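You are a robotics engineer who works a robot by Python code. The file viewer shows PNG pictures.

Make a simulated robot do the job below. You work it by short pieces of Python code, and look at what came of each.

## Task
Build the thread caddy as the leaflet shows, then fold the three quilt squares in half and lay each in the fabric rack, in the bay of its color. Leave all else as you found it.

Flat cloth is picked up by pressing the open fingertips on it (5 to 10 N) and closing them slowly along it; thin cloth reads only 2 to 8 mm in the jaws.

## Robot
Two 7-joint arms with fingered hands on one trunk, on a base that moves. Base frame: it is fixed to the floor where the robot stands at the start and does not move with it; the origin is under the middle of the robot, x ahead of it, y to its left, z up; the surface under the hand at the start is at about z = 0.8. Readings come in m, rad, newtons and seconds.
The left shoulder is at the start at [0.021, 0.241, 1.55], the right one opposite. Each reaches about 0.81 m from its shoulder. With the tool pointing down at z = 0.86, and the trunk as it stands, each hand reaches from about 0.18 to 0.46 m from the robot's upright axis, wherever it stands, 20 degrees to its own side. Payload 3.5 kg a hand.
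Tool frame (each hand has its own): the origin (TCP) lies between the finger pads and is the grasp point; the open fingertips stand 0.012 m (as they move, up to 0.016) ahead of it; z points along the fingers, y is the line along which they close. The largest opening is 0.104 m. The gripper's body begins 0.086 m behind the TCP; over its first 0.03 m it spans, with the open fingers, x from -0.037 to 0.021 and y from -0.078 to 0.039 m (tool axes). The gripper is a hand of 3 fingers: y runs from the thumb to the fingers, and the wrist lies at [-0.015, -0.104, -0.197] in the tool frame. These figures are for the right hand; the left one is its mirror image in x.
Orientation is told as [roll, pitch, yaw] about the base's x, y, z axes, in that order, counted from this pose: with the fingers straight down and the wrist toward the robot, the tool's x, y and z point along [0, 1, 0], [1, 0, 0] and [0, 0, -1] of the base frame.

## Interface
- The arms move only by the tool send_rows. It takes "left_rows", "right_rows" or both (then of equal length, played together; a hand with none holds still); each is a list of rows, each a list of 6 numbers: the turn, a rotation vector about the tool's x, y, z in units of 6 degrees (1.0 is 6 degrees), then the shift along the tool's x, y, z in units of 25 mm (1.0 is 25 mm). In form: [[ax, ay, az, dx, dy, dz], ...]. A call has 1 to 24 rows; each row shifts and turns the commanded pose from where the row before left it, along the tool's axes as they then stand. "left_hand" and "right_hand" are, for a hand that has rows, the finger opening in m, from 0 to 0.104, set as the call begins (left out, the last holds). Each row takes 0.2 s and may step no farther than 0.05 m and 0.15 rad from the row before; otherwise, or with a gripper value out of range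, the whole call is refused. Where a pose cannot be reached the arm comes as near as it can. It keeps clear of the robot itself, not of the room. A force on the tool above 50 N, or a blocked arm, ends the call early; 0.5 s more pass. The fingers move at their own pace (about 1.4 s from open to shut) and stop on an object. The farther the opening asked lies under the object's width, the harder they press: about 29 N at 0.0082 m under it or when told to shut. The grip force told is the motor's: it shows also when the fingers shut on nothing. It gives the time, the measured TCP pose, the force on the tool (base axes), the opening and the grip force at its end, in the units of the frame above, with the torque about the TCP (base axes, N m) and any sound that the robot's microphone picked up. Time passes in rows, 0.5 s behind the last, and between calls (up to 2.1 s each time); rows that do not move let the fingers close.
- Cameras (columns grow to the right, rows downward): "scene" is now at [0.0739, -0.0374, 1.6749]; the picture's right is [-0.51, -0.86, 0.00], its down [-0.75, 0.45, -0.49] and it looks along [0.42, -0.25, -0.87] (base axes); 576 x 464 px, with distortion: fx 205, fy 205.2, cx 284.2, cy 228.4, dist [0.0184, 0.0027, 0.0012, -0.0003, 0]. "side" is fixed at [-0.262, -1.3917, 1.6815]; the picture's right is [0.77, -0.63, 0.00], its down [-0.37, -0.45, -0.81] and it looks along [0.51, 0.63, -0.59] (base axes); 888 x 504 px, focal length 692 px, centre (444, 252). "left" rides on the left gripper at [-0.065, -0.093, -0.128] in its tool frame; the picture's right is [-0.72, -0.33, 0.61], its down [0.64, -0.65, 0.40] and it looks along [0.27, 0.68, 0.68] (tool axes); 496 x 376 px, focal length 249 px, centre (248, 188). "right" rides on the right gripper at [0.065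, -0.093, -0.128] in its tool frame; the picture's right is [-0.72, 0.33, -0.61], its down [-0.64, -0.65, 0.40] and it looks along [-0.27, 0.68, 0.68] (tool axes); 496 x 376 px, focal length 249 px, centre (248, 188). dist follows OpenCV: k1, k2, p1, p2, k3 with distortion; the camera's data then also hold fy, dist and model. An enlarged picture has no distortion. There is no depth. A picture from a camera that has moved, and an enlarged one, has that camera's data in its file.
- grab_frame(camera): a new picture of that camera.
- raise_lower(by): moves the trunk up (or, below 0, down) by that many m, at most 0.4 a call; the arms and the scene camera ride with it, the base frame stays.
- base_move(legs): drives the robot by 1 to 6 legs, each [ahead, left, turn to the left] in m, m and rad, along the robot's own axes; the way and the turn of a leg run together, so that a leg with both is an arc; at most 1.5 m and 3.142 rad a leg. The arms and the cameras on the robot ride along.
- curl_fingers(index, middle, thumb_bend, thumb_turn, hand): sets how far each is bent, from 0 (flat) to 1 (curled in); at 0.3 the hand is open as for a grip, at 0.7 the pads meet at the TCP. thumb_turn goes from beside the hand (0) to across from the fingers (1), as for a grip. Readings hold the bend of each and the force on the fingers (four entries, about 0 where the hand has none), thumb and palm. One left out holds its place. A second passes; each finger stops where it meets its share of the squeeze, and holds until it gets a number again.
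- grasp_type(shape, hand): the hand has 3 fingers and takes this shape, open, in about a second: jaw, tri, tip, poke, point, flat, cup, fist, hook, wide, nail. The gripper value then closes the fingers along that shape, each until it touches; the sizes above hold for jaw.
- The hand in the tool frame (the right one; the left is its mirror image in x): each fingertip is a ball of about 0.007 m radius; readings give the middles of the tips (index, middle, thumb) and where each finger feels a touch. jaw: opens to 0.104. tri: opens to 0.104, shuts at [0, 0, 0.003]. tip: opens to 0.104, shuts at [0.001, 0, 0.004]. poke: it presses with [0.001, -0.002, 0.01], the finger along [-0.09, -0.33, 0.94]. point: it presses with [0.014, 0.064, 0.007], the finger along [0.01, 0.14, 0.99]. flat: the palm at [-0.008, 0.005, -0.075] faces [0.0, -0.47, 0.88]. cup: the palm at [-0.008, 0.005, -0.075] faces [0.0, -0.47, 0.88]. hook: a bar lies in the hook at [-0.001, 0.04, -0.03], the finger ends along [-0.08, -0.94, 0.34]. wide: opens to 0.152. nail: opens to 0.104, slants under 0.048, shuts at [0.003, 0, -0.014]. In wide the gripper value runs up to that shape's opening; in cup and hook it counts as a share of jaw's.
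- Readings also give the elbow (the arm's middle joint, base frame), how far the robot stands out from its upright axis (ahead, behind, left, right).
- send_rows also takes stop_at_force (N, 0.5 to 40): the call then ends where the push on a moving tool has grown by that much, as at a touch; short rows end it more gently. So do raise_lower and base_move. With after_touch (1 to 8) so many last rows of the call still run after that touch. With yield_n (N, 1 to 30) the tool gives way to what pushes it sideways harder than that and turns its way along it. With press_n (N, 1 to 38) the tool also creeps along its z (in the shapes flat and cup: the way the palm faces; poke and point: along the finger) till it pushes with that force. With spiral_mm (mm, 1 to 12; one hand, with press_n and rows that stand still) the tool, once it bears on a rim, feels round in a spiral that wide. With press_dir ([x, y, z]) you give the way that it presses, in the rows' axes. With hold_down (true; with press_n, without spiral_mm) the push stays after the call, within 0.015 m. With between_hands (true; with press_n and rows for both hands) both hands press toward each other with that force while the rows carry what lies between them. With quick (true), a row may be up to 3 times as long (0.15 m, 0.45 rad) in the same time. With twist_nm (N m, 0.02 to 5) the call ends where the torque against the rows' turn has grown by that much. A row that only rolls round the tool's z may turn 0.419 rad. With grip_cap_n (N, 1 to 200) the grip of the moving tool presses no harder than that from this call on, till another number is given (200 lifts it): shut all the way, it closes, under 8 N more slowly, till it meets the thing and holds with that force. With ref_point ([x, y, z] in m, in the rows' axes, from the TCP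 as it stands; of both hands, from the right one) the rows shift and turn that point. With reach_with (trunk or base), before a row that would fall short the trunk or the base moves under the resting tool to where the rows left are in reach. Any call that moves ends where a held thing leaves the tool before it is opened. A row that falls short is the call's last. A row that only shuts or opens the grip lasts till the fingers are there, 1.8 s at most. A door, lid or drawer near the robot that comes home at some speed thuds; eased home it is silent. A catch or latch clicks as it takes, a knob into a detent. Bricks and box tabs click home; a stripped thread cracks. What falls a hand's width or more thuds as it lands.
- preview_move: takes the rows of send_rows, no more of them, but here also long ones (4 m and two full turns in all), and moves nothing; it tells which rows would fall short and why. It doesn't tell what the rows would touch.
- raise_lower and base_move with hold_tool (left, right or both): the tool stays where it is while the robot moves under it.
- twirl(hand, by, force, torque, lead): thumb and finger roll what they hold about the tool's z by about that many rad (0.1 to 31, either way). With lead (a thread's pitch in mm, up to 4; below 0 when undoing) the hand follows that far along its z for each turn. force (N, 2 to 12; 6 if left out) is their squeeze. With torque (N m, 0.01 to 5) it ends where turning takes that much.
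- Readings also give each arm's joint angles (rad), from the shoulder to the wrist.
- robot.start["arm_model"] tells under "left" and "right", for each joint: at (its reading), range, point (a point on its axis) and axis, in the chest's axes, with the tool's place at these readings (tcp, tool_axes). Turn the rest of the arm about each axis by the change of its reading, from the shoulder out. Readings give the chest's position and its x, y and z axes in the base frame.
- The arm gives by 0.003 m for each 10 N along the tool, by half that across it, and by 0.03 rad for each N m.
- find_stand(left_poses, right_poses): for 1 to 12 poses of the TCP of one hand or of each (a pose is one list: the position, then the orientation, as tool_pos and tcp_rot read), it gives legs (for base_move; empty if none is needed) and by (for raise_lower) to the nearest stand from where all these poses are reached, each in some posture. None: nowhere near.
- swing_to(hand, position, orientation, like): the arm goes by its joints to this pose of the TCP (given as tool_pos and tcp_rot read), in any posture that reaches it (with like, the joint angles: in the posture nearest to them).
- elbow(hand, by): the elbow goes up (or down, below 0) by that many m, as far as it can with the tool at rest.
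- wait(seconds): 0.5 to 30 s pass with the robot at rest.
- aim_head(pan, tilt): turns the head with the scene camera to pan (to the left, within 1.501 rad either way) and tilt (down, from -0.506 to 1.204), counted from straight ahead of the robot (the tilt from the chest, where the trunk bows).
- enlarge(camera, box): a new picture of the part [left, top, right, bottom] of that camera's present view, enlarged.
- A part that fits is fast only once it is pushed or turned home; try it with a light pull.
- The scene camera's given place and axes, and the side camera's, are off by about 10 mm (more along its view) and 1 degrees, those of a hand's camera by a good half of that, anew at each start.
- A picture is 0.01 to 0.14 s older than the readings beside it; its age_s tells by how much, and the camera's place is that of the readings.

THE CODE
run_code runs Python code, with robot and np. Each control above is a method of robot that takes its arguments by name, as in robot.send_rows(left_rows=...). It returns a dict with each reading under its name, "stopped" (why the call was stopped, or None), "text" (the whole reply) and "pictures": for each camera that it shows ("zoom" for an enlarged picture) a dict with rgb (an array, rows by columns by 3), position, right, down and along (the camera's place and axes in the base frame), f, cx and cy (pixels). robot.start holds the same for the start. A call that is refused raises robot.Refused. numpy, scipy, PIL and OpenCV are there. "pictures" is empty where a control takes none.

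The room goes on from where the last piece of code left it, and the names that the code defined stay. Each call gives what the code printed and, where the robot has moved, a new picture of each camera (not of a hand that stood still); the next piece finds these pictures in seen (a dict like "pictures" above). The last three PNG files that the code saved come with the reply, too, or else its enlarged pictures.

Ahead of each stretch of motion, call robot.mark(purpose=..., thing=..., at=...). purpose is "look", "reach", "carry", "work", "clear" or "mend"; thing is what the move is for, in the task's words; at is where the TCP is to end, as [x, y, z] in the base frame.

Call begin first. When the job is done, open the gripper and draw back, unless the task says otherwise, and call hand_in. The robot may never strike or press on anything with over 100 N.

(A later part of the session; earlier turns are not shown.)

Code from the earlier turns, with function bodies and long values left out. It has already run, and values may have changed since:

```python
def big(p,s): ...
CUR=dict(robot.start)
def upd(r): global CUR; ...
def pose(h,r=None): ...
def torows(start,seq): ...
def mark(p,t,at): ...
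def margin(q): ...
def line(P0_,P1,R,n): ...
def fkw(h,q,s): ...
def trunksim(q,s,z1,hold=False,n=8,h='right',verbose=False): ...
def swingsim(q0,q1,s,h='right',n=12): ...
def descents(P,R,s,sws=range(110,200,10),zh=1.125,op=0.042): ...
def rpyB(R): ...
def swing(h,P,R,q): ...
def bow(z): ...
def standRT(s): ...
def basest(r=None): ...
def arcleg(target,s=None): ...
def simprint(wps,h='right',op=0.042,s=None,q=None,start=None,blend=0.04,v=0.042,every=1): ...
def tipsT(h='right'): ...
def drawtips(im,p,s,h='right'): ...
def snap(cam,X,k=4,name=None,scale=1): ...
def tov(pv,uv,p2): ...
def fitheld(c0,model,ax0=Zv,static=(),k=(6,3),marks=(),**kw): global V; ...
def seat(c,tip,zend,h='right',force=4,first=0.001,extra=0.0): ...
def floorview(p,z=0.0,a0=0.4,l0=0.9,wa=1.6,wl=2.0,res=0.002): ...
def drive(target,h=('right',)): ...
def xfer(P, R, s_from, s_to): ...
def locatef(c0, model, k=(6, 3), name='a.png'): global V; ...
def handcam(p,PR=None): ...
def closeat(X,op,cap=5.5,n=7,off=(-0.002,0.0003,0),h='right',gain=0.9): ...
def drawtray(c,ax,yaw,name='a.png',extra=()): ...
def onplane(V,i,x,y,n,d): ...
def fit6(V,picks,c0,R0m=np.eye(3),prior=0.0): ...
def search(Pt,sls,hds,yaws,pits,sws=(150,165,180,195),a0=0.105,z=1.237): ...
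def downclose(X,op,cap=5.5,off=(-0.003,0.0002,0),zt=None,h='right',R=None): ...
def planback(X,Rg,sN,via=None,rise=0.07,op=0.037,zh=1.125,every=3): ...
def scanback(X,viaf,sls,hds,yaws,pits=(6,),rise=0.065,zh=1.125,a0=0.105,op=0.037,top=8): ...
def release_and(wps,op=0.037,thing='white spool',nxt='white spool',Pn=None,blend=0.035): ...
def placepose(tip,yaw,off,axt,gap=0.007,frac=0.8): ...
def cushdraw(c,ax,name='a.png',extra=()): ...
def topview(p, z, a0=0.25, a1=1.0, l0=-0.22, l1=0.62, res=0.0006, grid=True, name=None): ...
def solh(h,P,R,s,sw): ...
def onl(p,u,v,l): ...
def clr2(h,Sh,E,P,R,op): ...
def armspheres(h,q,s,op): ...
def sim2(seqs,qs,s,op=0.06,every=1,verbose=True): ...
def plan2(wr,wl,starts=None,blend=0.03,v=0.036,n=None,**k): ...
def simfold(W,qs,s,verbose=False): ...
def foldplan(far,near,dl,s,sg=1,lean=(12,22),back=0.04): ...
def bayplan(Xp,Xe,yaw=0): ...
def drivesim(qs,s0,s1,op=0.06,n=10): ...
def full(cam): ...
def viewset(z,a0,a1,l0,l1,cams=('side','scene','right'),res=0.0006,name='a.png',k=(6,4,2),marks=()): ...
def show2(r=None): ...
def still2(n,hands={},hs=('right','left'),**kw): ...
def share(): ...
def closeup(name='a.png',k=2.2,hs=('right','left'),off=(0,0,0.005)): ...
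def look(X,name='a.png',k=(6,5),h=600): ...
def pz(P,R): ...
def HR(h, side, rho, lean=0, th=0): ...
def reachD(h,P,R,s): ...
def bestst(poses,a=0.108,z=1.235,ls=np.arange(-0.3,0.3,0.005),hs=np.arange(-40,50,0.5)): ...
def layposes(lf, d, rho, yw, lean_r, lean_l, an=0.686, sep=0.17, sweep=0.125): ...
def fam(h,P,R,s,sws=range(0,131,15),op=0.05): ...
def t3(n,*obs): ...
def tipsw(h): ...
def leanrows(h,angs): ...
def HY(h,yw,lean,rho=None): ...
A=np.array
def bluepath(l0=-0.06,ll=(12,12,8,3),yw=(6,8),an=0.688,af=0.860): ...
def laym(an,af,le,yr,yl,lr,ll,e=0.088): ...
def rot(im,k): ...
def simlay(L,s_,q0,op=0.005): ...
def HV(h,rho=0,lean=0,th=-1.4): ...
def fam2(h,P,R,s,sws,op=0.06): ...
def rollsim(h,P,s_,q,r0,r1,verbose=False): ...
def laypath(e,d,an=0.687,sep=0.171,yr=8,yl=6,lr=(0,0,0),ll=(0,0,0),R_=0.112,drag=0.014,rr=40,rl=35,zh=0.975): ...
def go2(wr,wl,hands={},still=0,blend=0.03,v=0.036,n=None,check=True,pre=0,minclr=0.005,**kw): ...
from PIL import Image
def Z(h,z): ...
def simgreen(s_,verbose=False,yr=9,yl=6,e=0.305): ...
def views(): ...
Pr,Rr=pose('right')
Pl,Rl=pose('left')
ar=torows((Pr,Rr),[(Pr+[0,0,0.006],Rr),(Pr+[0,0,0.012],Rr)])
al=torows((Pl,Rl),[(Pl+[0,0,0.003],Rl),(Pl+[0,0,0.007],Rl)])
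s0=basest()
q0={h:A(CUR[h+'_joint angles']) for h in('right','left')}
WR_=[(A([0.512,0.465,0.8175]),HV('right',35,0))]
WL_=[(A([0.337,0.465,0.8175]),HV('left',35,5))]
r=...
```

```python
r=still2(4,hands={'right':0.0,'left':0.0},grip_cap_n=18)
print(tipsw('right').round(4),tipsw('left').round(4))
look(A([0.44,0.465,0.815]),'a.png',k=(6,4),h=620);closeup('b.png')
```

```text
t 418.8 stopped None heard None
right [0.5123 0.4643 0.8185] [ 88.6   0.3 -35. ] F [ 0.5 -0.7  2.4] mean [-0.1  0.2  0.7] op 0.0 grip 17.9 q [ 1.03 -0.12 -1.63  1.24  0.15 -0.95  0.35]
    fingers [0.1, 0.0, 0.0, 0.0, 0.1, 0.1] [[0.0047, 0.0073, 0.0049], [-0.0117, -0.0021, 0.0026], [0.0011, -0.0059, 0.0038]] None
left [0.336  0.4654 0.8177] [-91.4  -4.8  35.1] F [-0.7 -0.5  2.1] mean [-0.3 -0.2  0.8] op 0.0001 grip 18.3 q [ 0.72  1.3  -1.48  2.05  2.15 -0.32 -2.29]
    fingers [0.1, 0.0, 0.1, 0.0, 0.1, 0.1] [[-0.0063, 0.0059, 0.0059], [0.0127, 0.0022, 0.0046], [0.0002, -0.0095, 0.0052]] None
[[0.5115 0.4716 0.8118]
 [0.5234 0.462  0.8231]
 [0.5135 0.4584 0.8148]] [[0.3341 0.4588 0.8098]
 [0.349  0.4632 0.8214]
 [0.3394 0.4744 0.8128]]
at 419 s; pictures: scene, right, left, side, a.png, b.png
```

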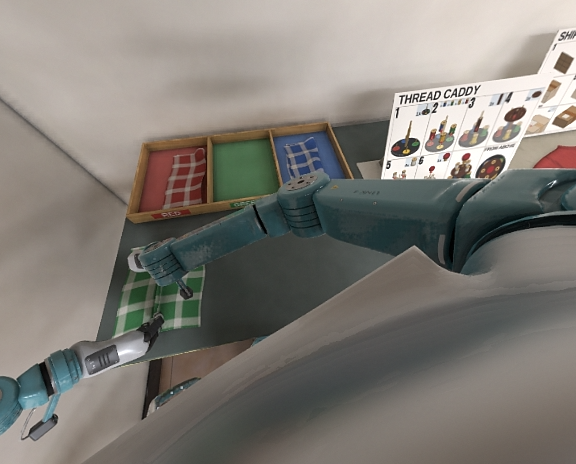

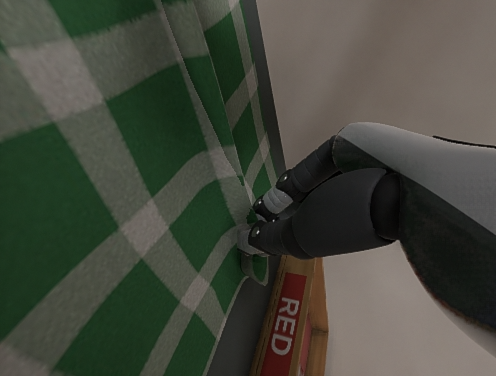

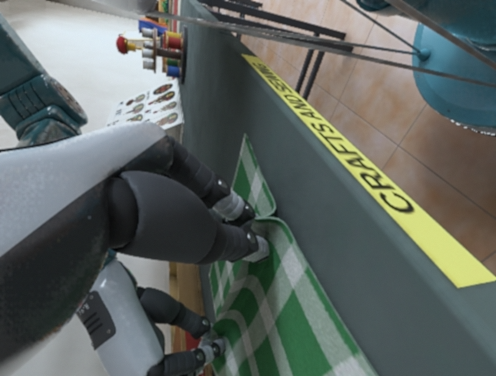

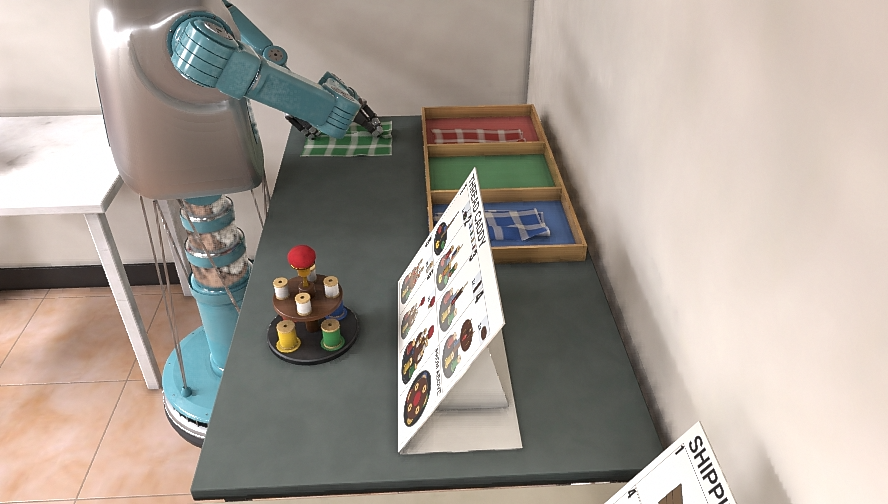

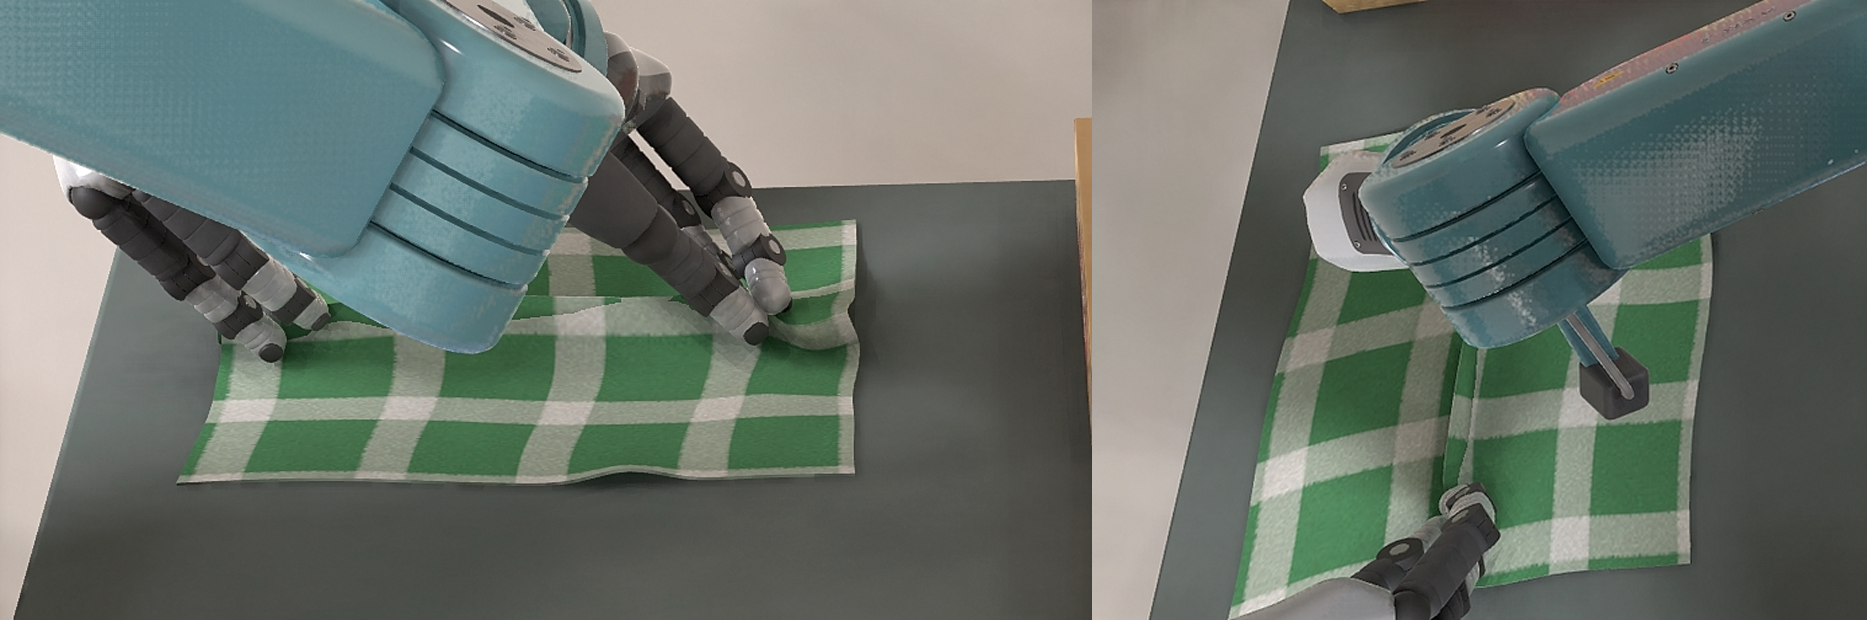

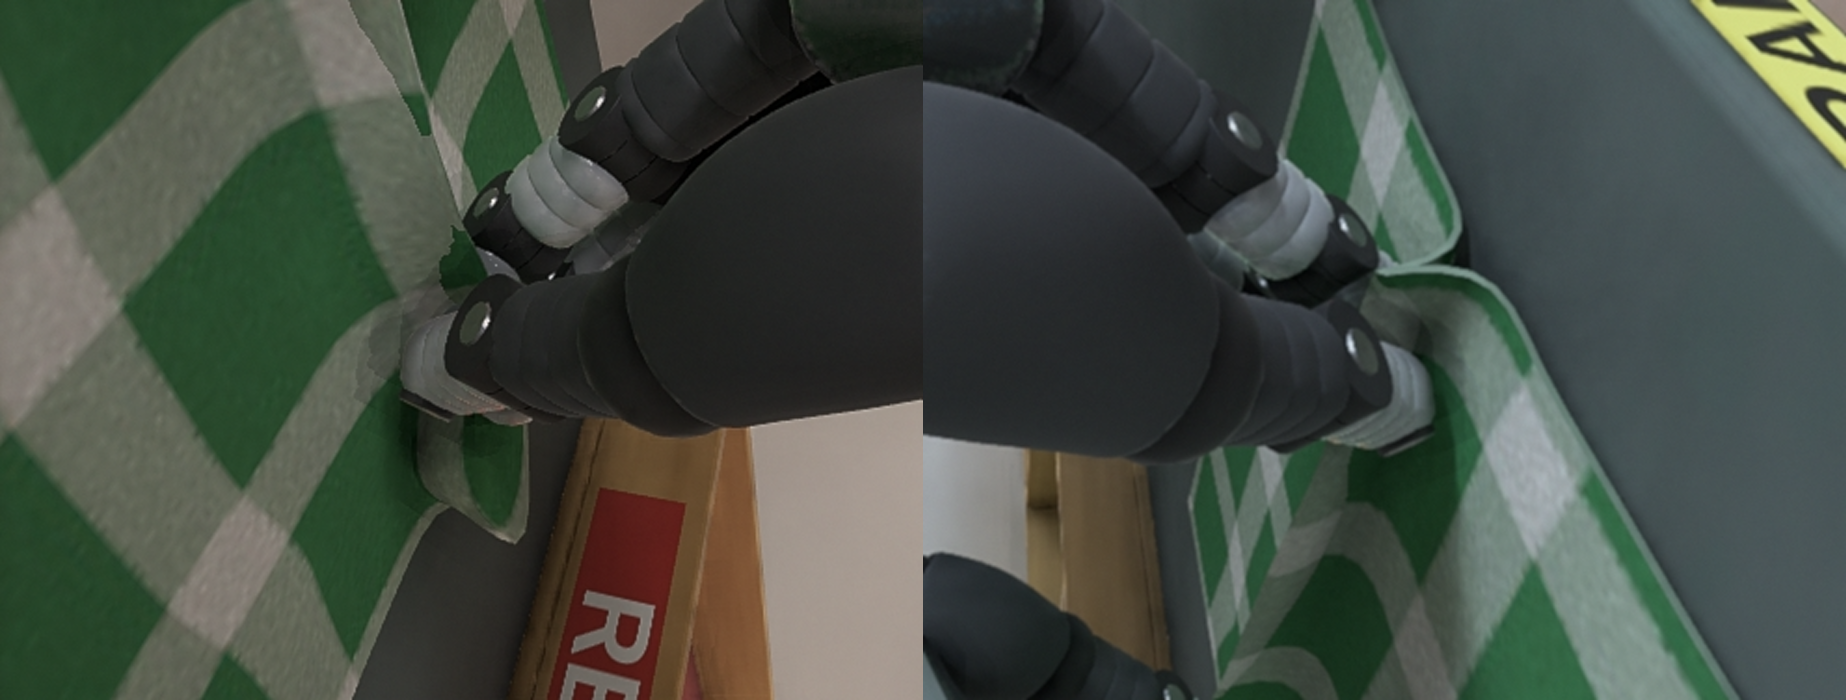

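```python
print(CUR['right_bend'],CUR['left_bend'])
p=snap('side',A([0.53,0.465,0.815]),12);Image.fromarray(big(p,1.4)).save('a.png')
p=snap('left',A([0.53,0.465,0.815]),4);Image.fromarray(big(p,2)).save('b.png')
```

```text
[0.67, 0.72, 0.7, 1.0] [0.67, 0.7, 0.7, 1.0]
at 419 s; pictures: a.png, b.png
```

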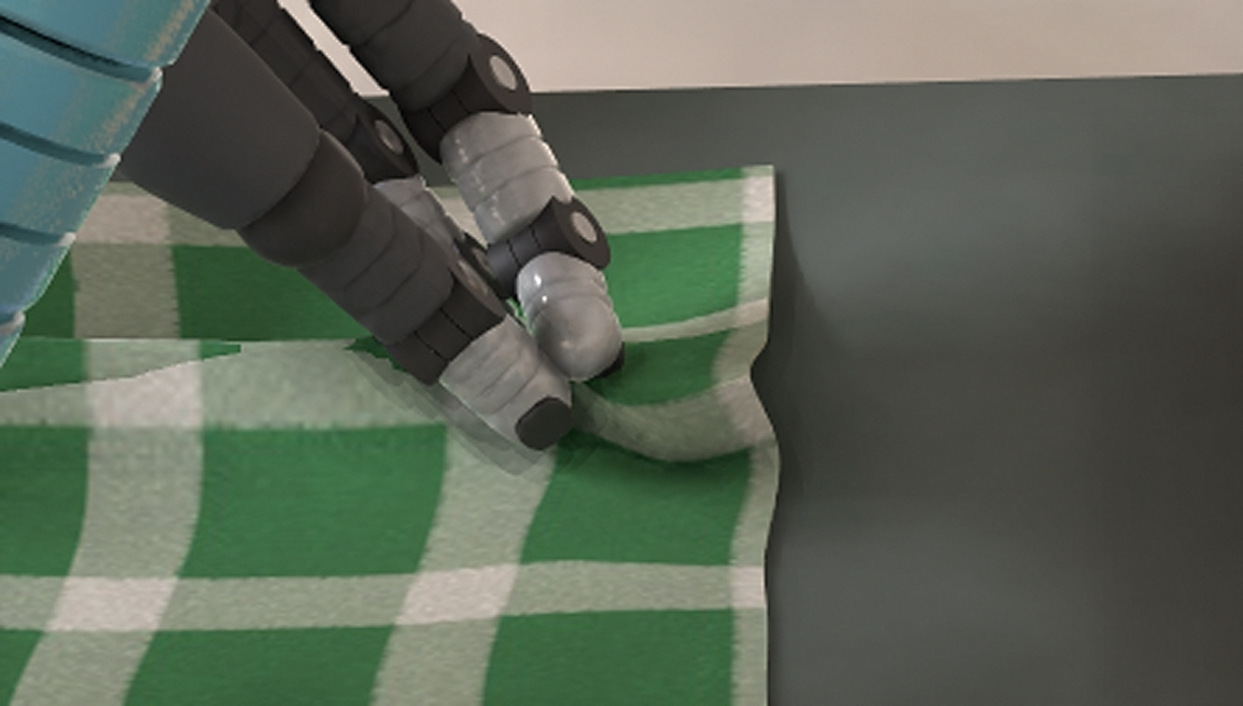

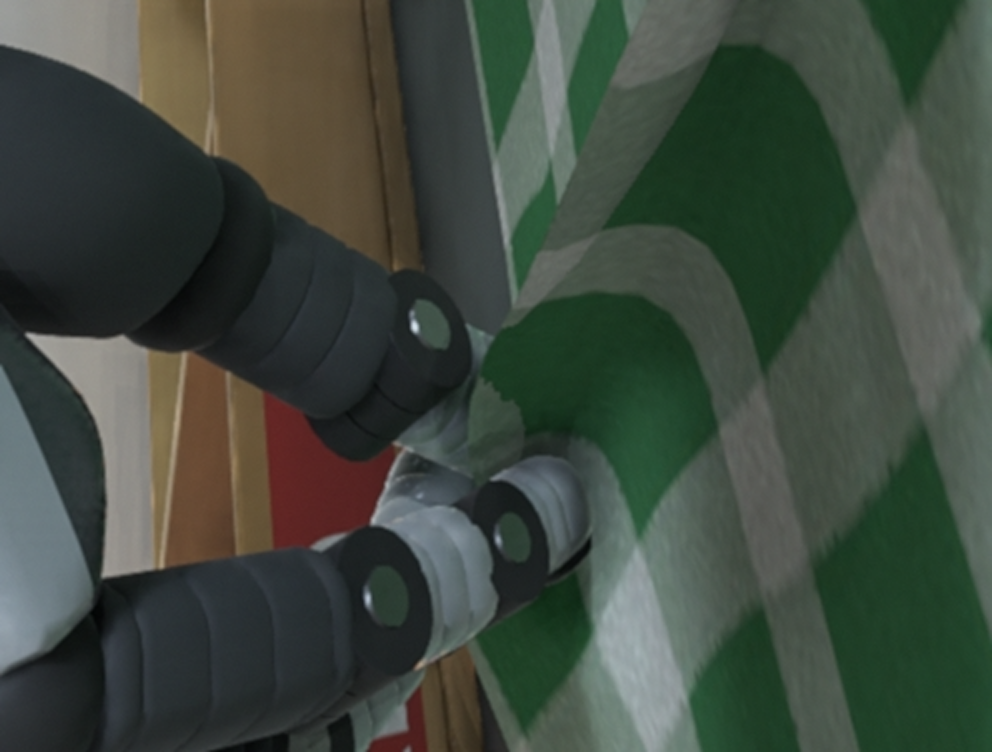

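```python
r=upd(robot.curl_fingers(middle=0.6,hand='right'));show2(r);print(CUR['right_bend'],CUR['right_shape'],tipsw('right').round(4))
p=snap('side',A([0.53,0.465,0.815]),12);Image.fromarray(big(p,1.4)).save('a.png');closeup('b.png')
```

```text
t 420.3 stopped None heard None
right [0.5124 0.4645 0.8182] [ 88.7   0.3 -34.9] F [0.2 0.6 1.6] mean [-0.7  0.1  1.7] op 0.0 grip 0.1 q [ 1.03 -0.11 -1.63  1.24  0.15 -0.95  0.36]
    fingers [0.0, 0.0, 0.0, 0.0, 0.0, 0.0] [[0.005, 0.0085, 0.0053], [-0.0114, 0.019, 0.0033], [-0.0011, -0.0037, 0.0041]] None
left [0.336  0.4655 0.8177] [-91.4  -4.8  35.1] F [-0.  -1.4  2.7] mean [-0.9 -0.9  2.1] op 0.0001 grip 17.7 q [ 0.72  1.3  -1.48  2.05  2.15 -0.32 -2.29]
    fingers [0.0, 0.0, 0.1, 0.0, 0.0, 0.1] [[-0.0063, 0.0059, 0.0059], [0.0137, 0.0025, 0.0051], [0.0002, -0.0095, 0.0052]] None
[0.66, 0.61, 0.7, 1.0] fingers [[0.5116 0.473  0.811 ]
 [0.5241 0.4833 0.8219]
 [0.5156 0.4607 0.8155]]
at 420 s; pictures: scene, side, a.png, b.png
```

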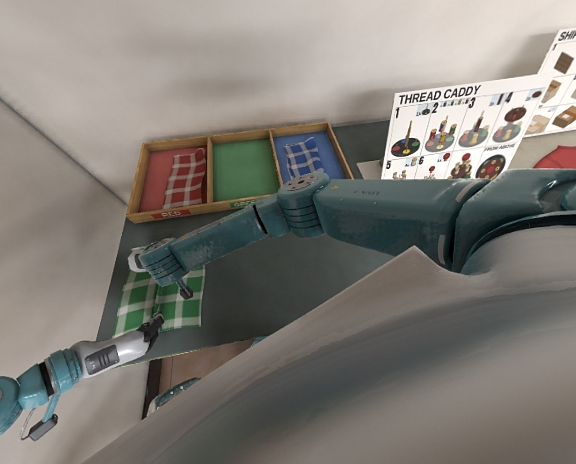

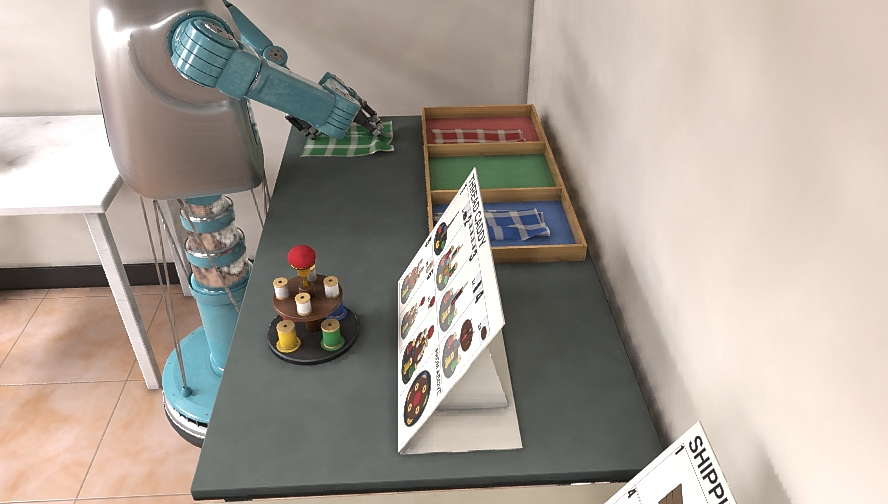

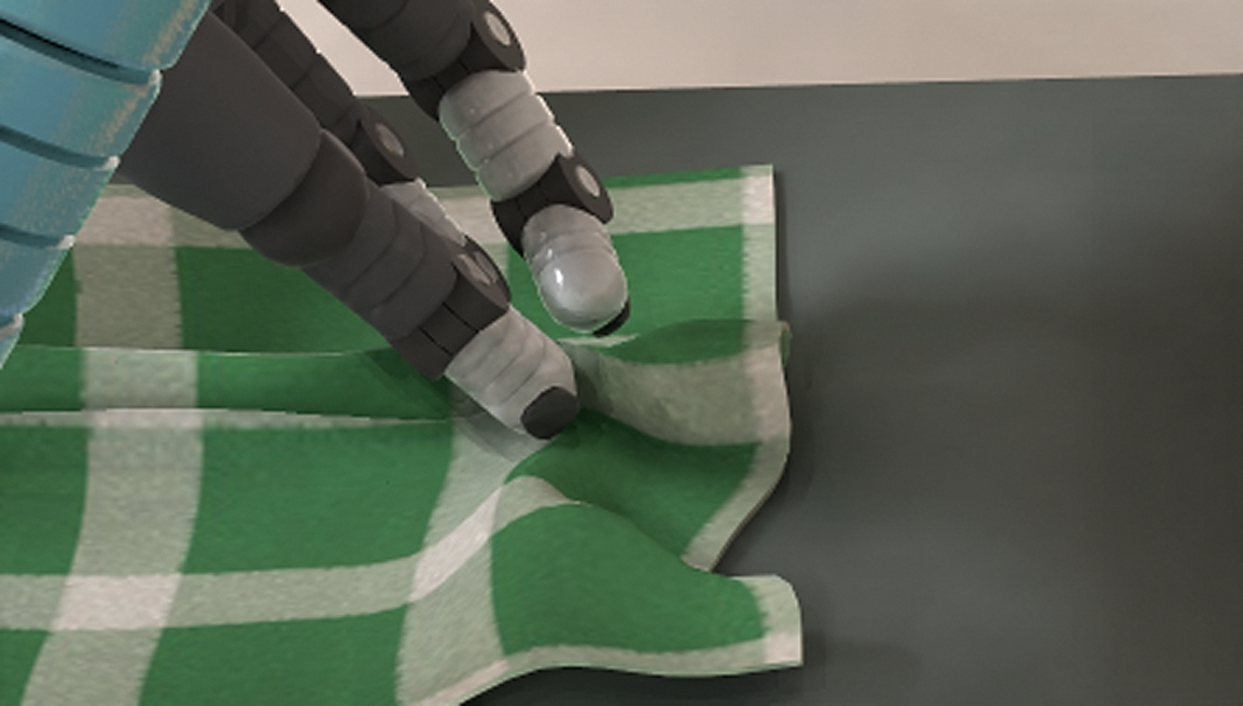

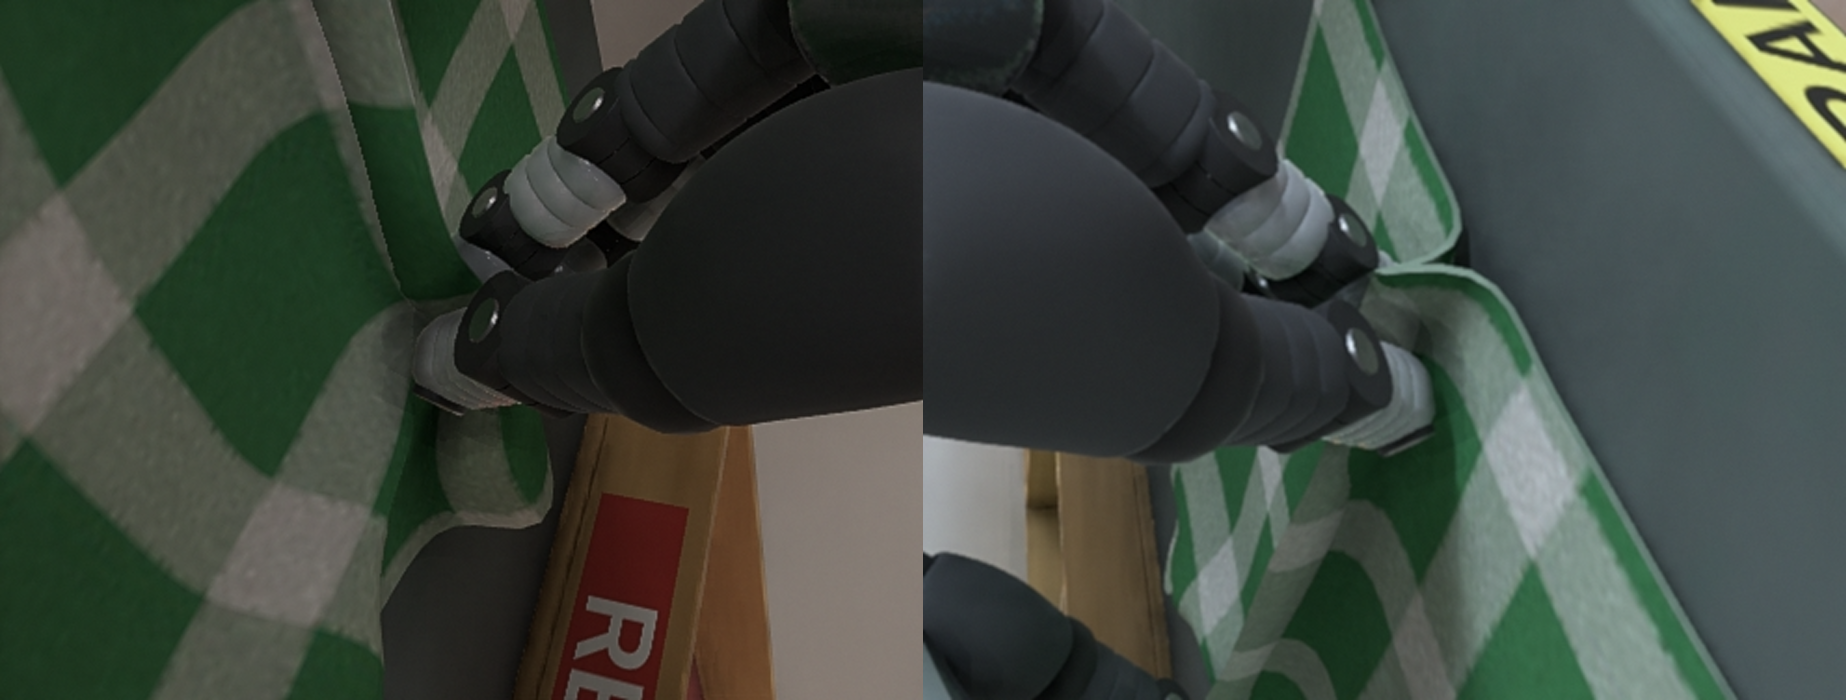

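```python
look(A([0.46,0.45,0.815]),'a.png',k=(6,4),h=620)
pr=robot.grab_frame(camera='right')['pictures']['right'];pl=robot.grab_frame(camera='left')['pictures']['left']
Image.fromarray(np.hstack([big(pr,1.9),big(pl,1.9)])).save('b.png')
p=snap('side',A([0.53,0.42,0.815]),11);Image.fromarray(big(p,1.4)).save('c.png')
```

```text
at 420 s; pictures: a.png, b.png, c.png
```

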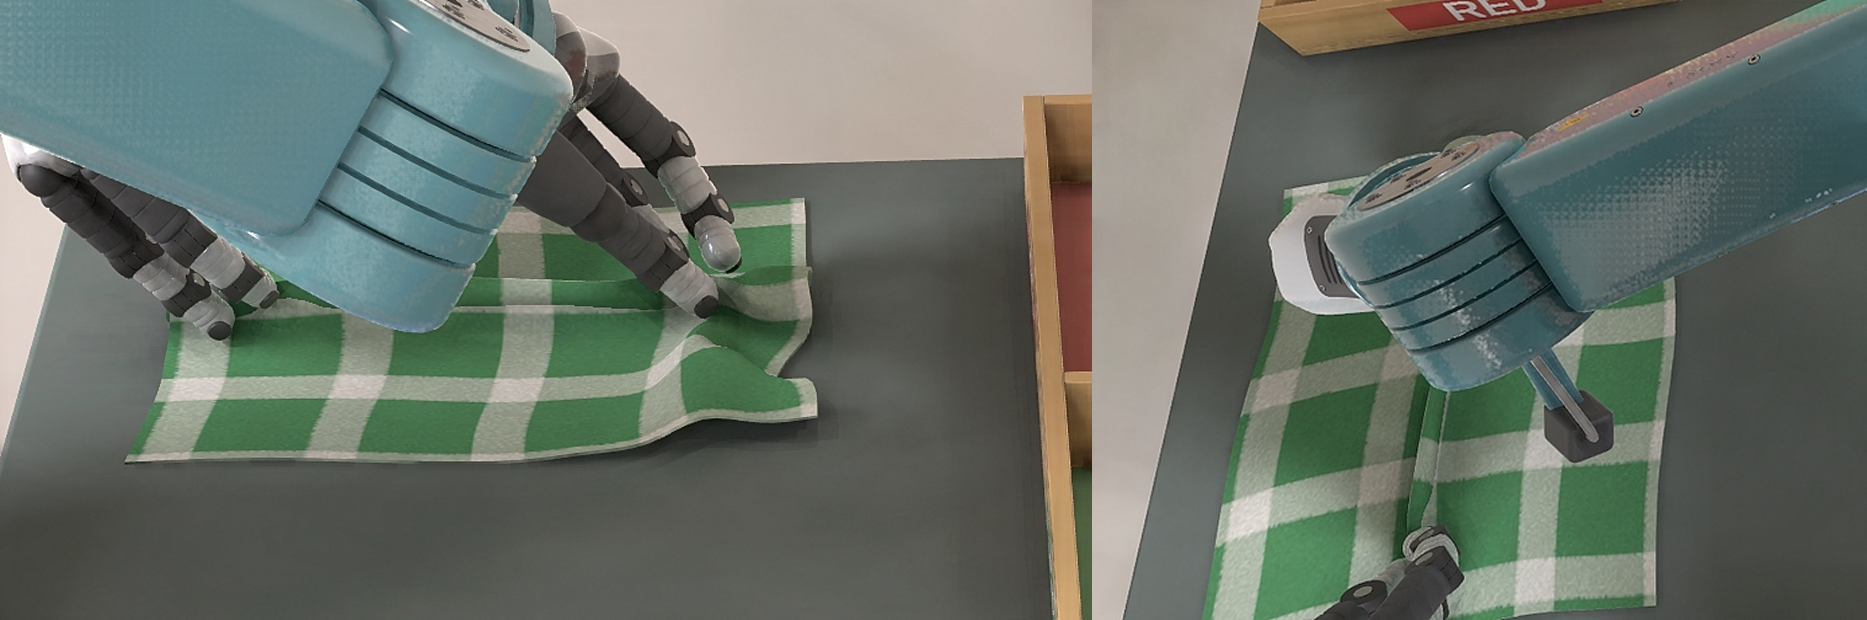

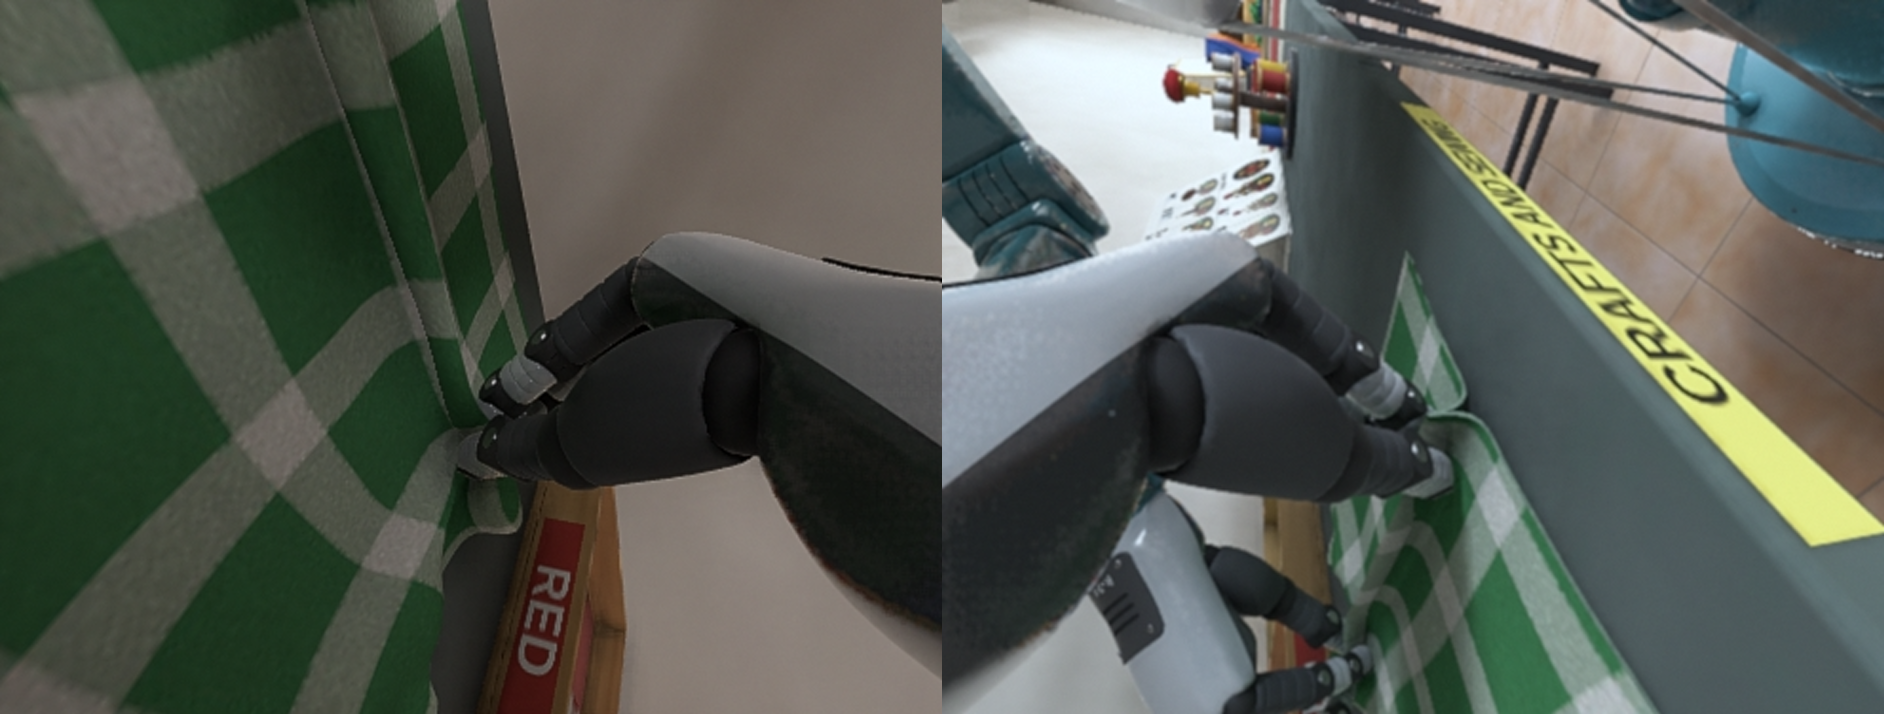

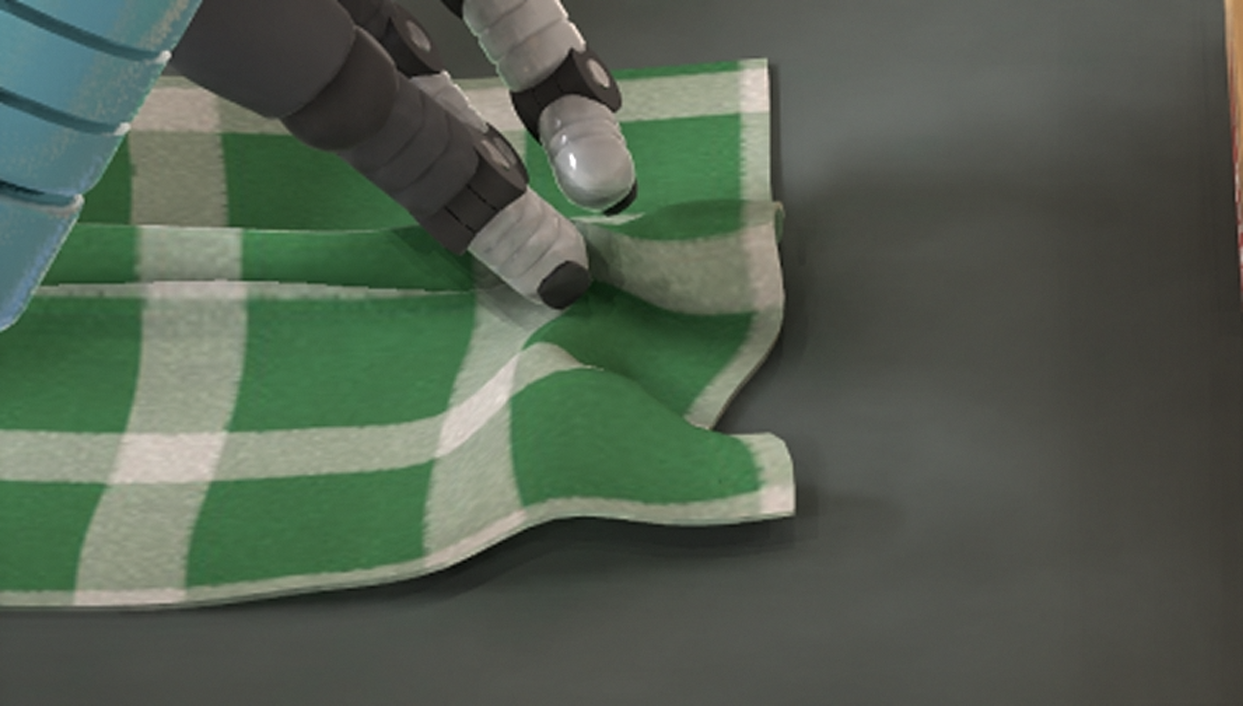

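```python
r=upd(robot.wait(seconds=0.6));show2(r)
look(A([0.46,0.45,0.815]),'a.png',k=(6,4),h=620);closeup('b.png')
p=snap('side',A([0.53,0.44,0.815]),11);Image.fromarray(big(p,1.4)).save('c.png')
```

```text
t 420.9 stopped None heard None
right [0.5124 0.4645 0.8182] [ 88.7   0.3 -34.9] F [-0.5  0.1  0.8] mean [-0.4  0.5  1. ] op 0.0 grip 0.0 q [ 1.03 -0.11 -1.63  1.24  0.15 -0.95  0.36]
    fingers [0.0, 0.0, 0.0, 0.0, 0.1, 0.1] [[0.005, 0.0085, 0.0053], [-0.0109, 0.0201, 0.0036], [-0.0011, -0.0037, 0.0041]] None
left [0.3359 0.4656 0.8177] [-91.4  -4.8  35.1] F [-0.4 -0.9  2.2] mean [-1.  -0.5  2.4] op 0.0001 grip 18.2 q [ 0.72  1.3  -1.48  2.05  2.15 -0.32 -2.29]
    fingers [0.0, 0.0, 0.0, 0.1, 0.0, 0.1] [[-0.0063, 0.0059, 0.0059], [0.0137, 0.0025, 0.0051], [0.0002, -0.0095, 0.0052]] None
at 421 s; pictures: scene, side, a.png, b.png, c.png
```

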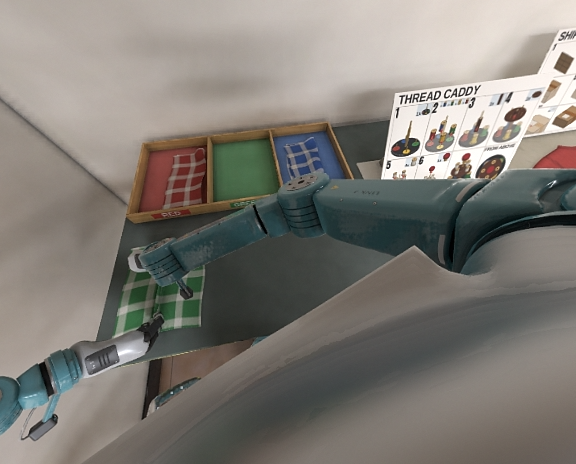

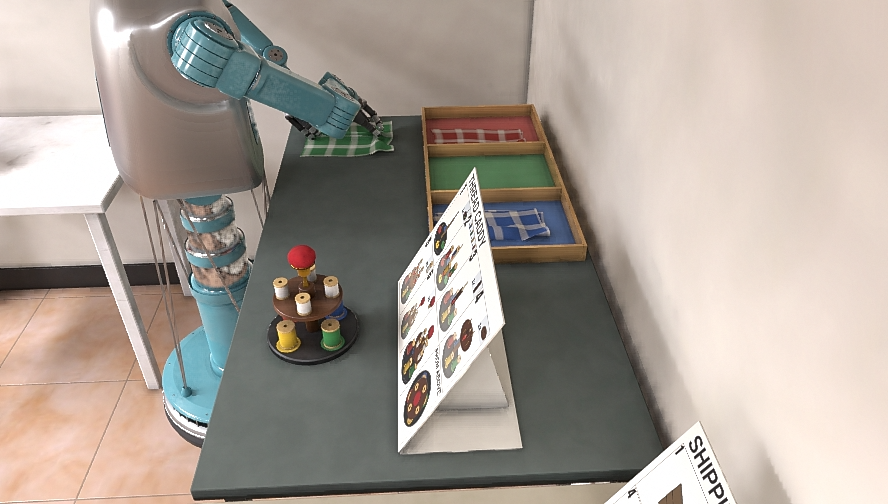

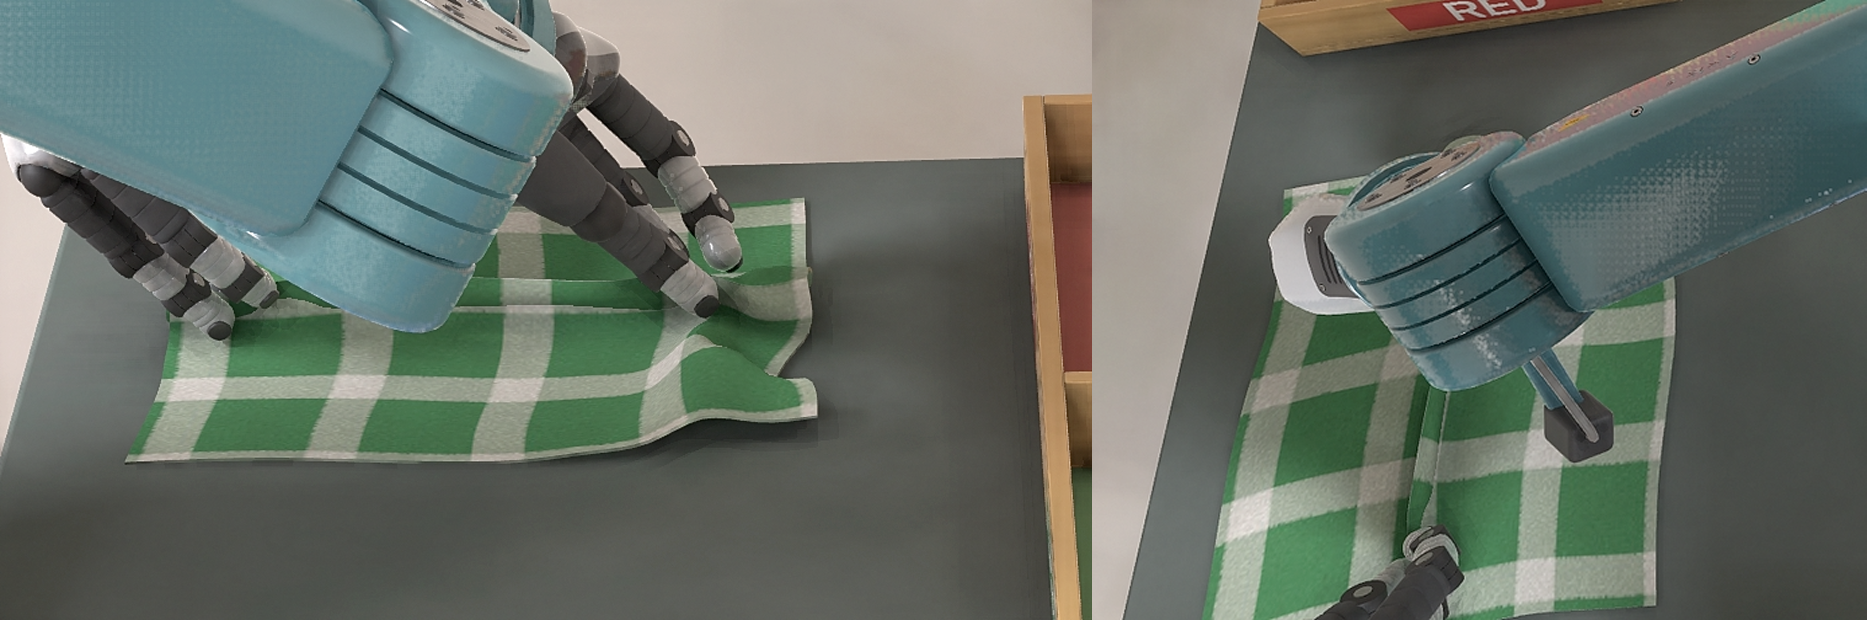

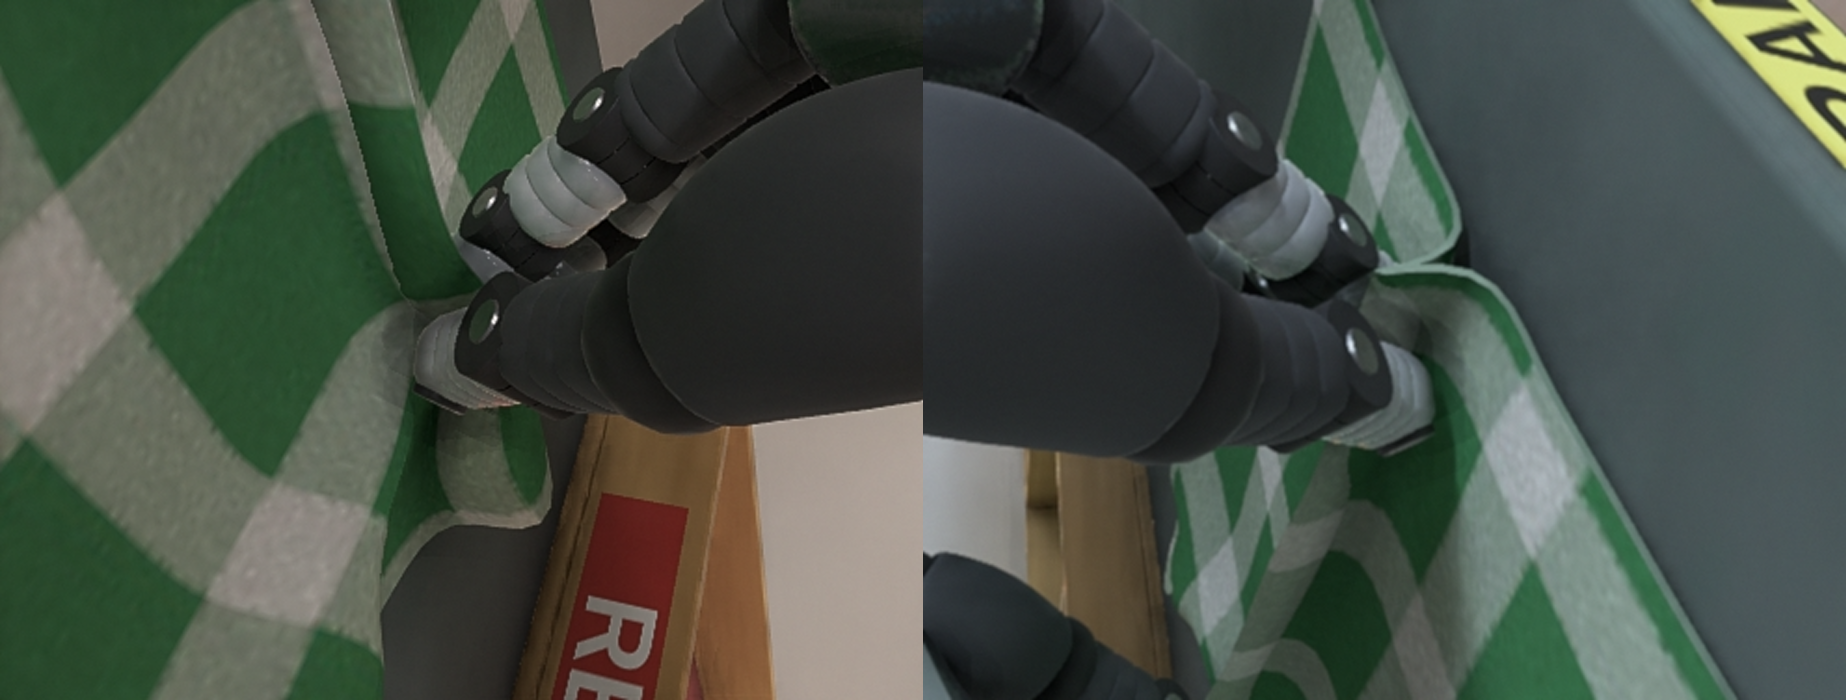

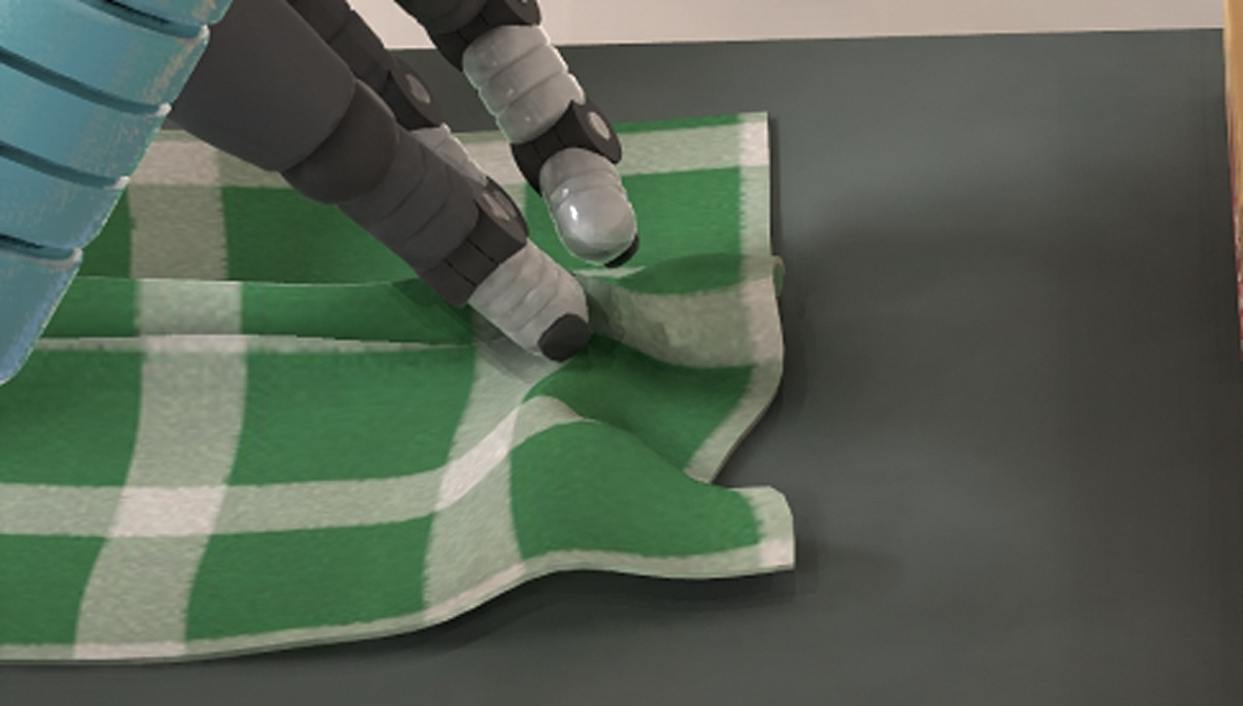

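```python
r=upd(robot.curl_fingers(index=0.69,thumb_bend=0.72,hand='right'));show2(r);print(CUR['right_bend'])
mark('work','green quilt square',A([0.512,0.465,0.96]))
Pr,Rr=pose('right');Pl,Rl=pose('left')
ar=torows((Pr,Rr),[(Pr+[0,0,0.008*k],Rr) for k in(1,2,3,4)]);al=torows((Pl,Rl),[(Pl+[0,0,0.008*k],Rl) for k in(1,2,3,4)])
r=upd(robot.send_rows(right_rows=ar,left_rows=al));show2(r)
look(A([0.46,0.45,0.83]),'a.png',k=(6,4),h=620);closeup('b.png')
p=snap('side',A([0.53,0.45,0.835]),11);Image.fromarray(big(p,1.4)).save('c.png')
```

```text
t 421.7 stopped None heard None
right [0.5127 0.4643 0.8178] [ 88.7   0.3 -34.9] F [0. 0. 0.] mean [-0.1  0.4  0.6] op 0.0007 grip 0.0 q [ 1.03 -0.11 -1.63  1.24  0.15 -0.95  0.36]
    fingers [0.0, 0.0, 0.0, 0.1, 0.0, 0.0] [[0.0058, 0.0099, 0.0044], [-0.0109, 0.0201, 0.0036], [-0.0014, -0.0045, 0.0021]] None
left [0.3359 0.4656 0.8177] [-91.5  -4.9  35.1] F [-1.3 -1.8  2.5] mean [-1.1 -0.5  2.2] op 0.0001 grip 18.1 q [ 0.72  1.3  -1.48  2.05  2.15 -0.32 -2.29]
    fingers [0.1, 0.0, 0.1, 0.1, 0.1, 0.0] [[-0.0063, 0.0059, 0.0059], [0.0133, 0.0023, 0.0051], [0.0002, -0.0095, 0.0052]] None
[0.67, 0.6, 0.72, 1.0]
t 422.9 stopped None heard None
right [0.5105 0.464  0.8495] [ 88.7   0.3 -34.9] F [-0.7 -0.2 -0.8] mean [0] op 0.0007 grip 0.1 q [ 1.07 -0.09 -1.59  1.34  0.2  -1.03  0.32]
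    fingers [0.1, 0.0, 0.0, 0.0, 0.0, 0.0] [[0.0058, 0.0099, 0.0044], [-0.0109, 0.0201, 0.0036], [-0.0014, -0.0045, 0.0021]] None
left [0.3363 0.4648 0.8488] [-91.5  -4.9  35.1] F [-0.3 -0.1  0.4] mean [0] op 0.0001 grip 17.9 q [ 0.79  1.36 -1.49  2.14  2.06 -0.34 -2.14]
    fingers [0.0, 0.0, 0.0, 0.1, 0.1, 0.0] [[-0.0063, 0.0059, 0.0059], [0.0133, 0.0023, 0.0051], [0.0017, -0.0083, 0.0054]] None
at 423 s; pictures: scene, right, left, side, a.png, b.png, c.png
```

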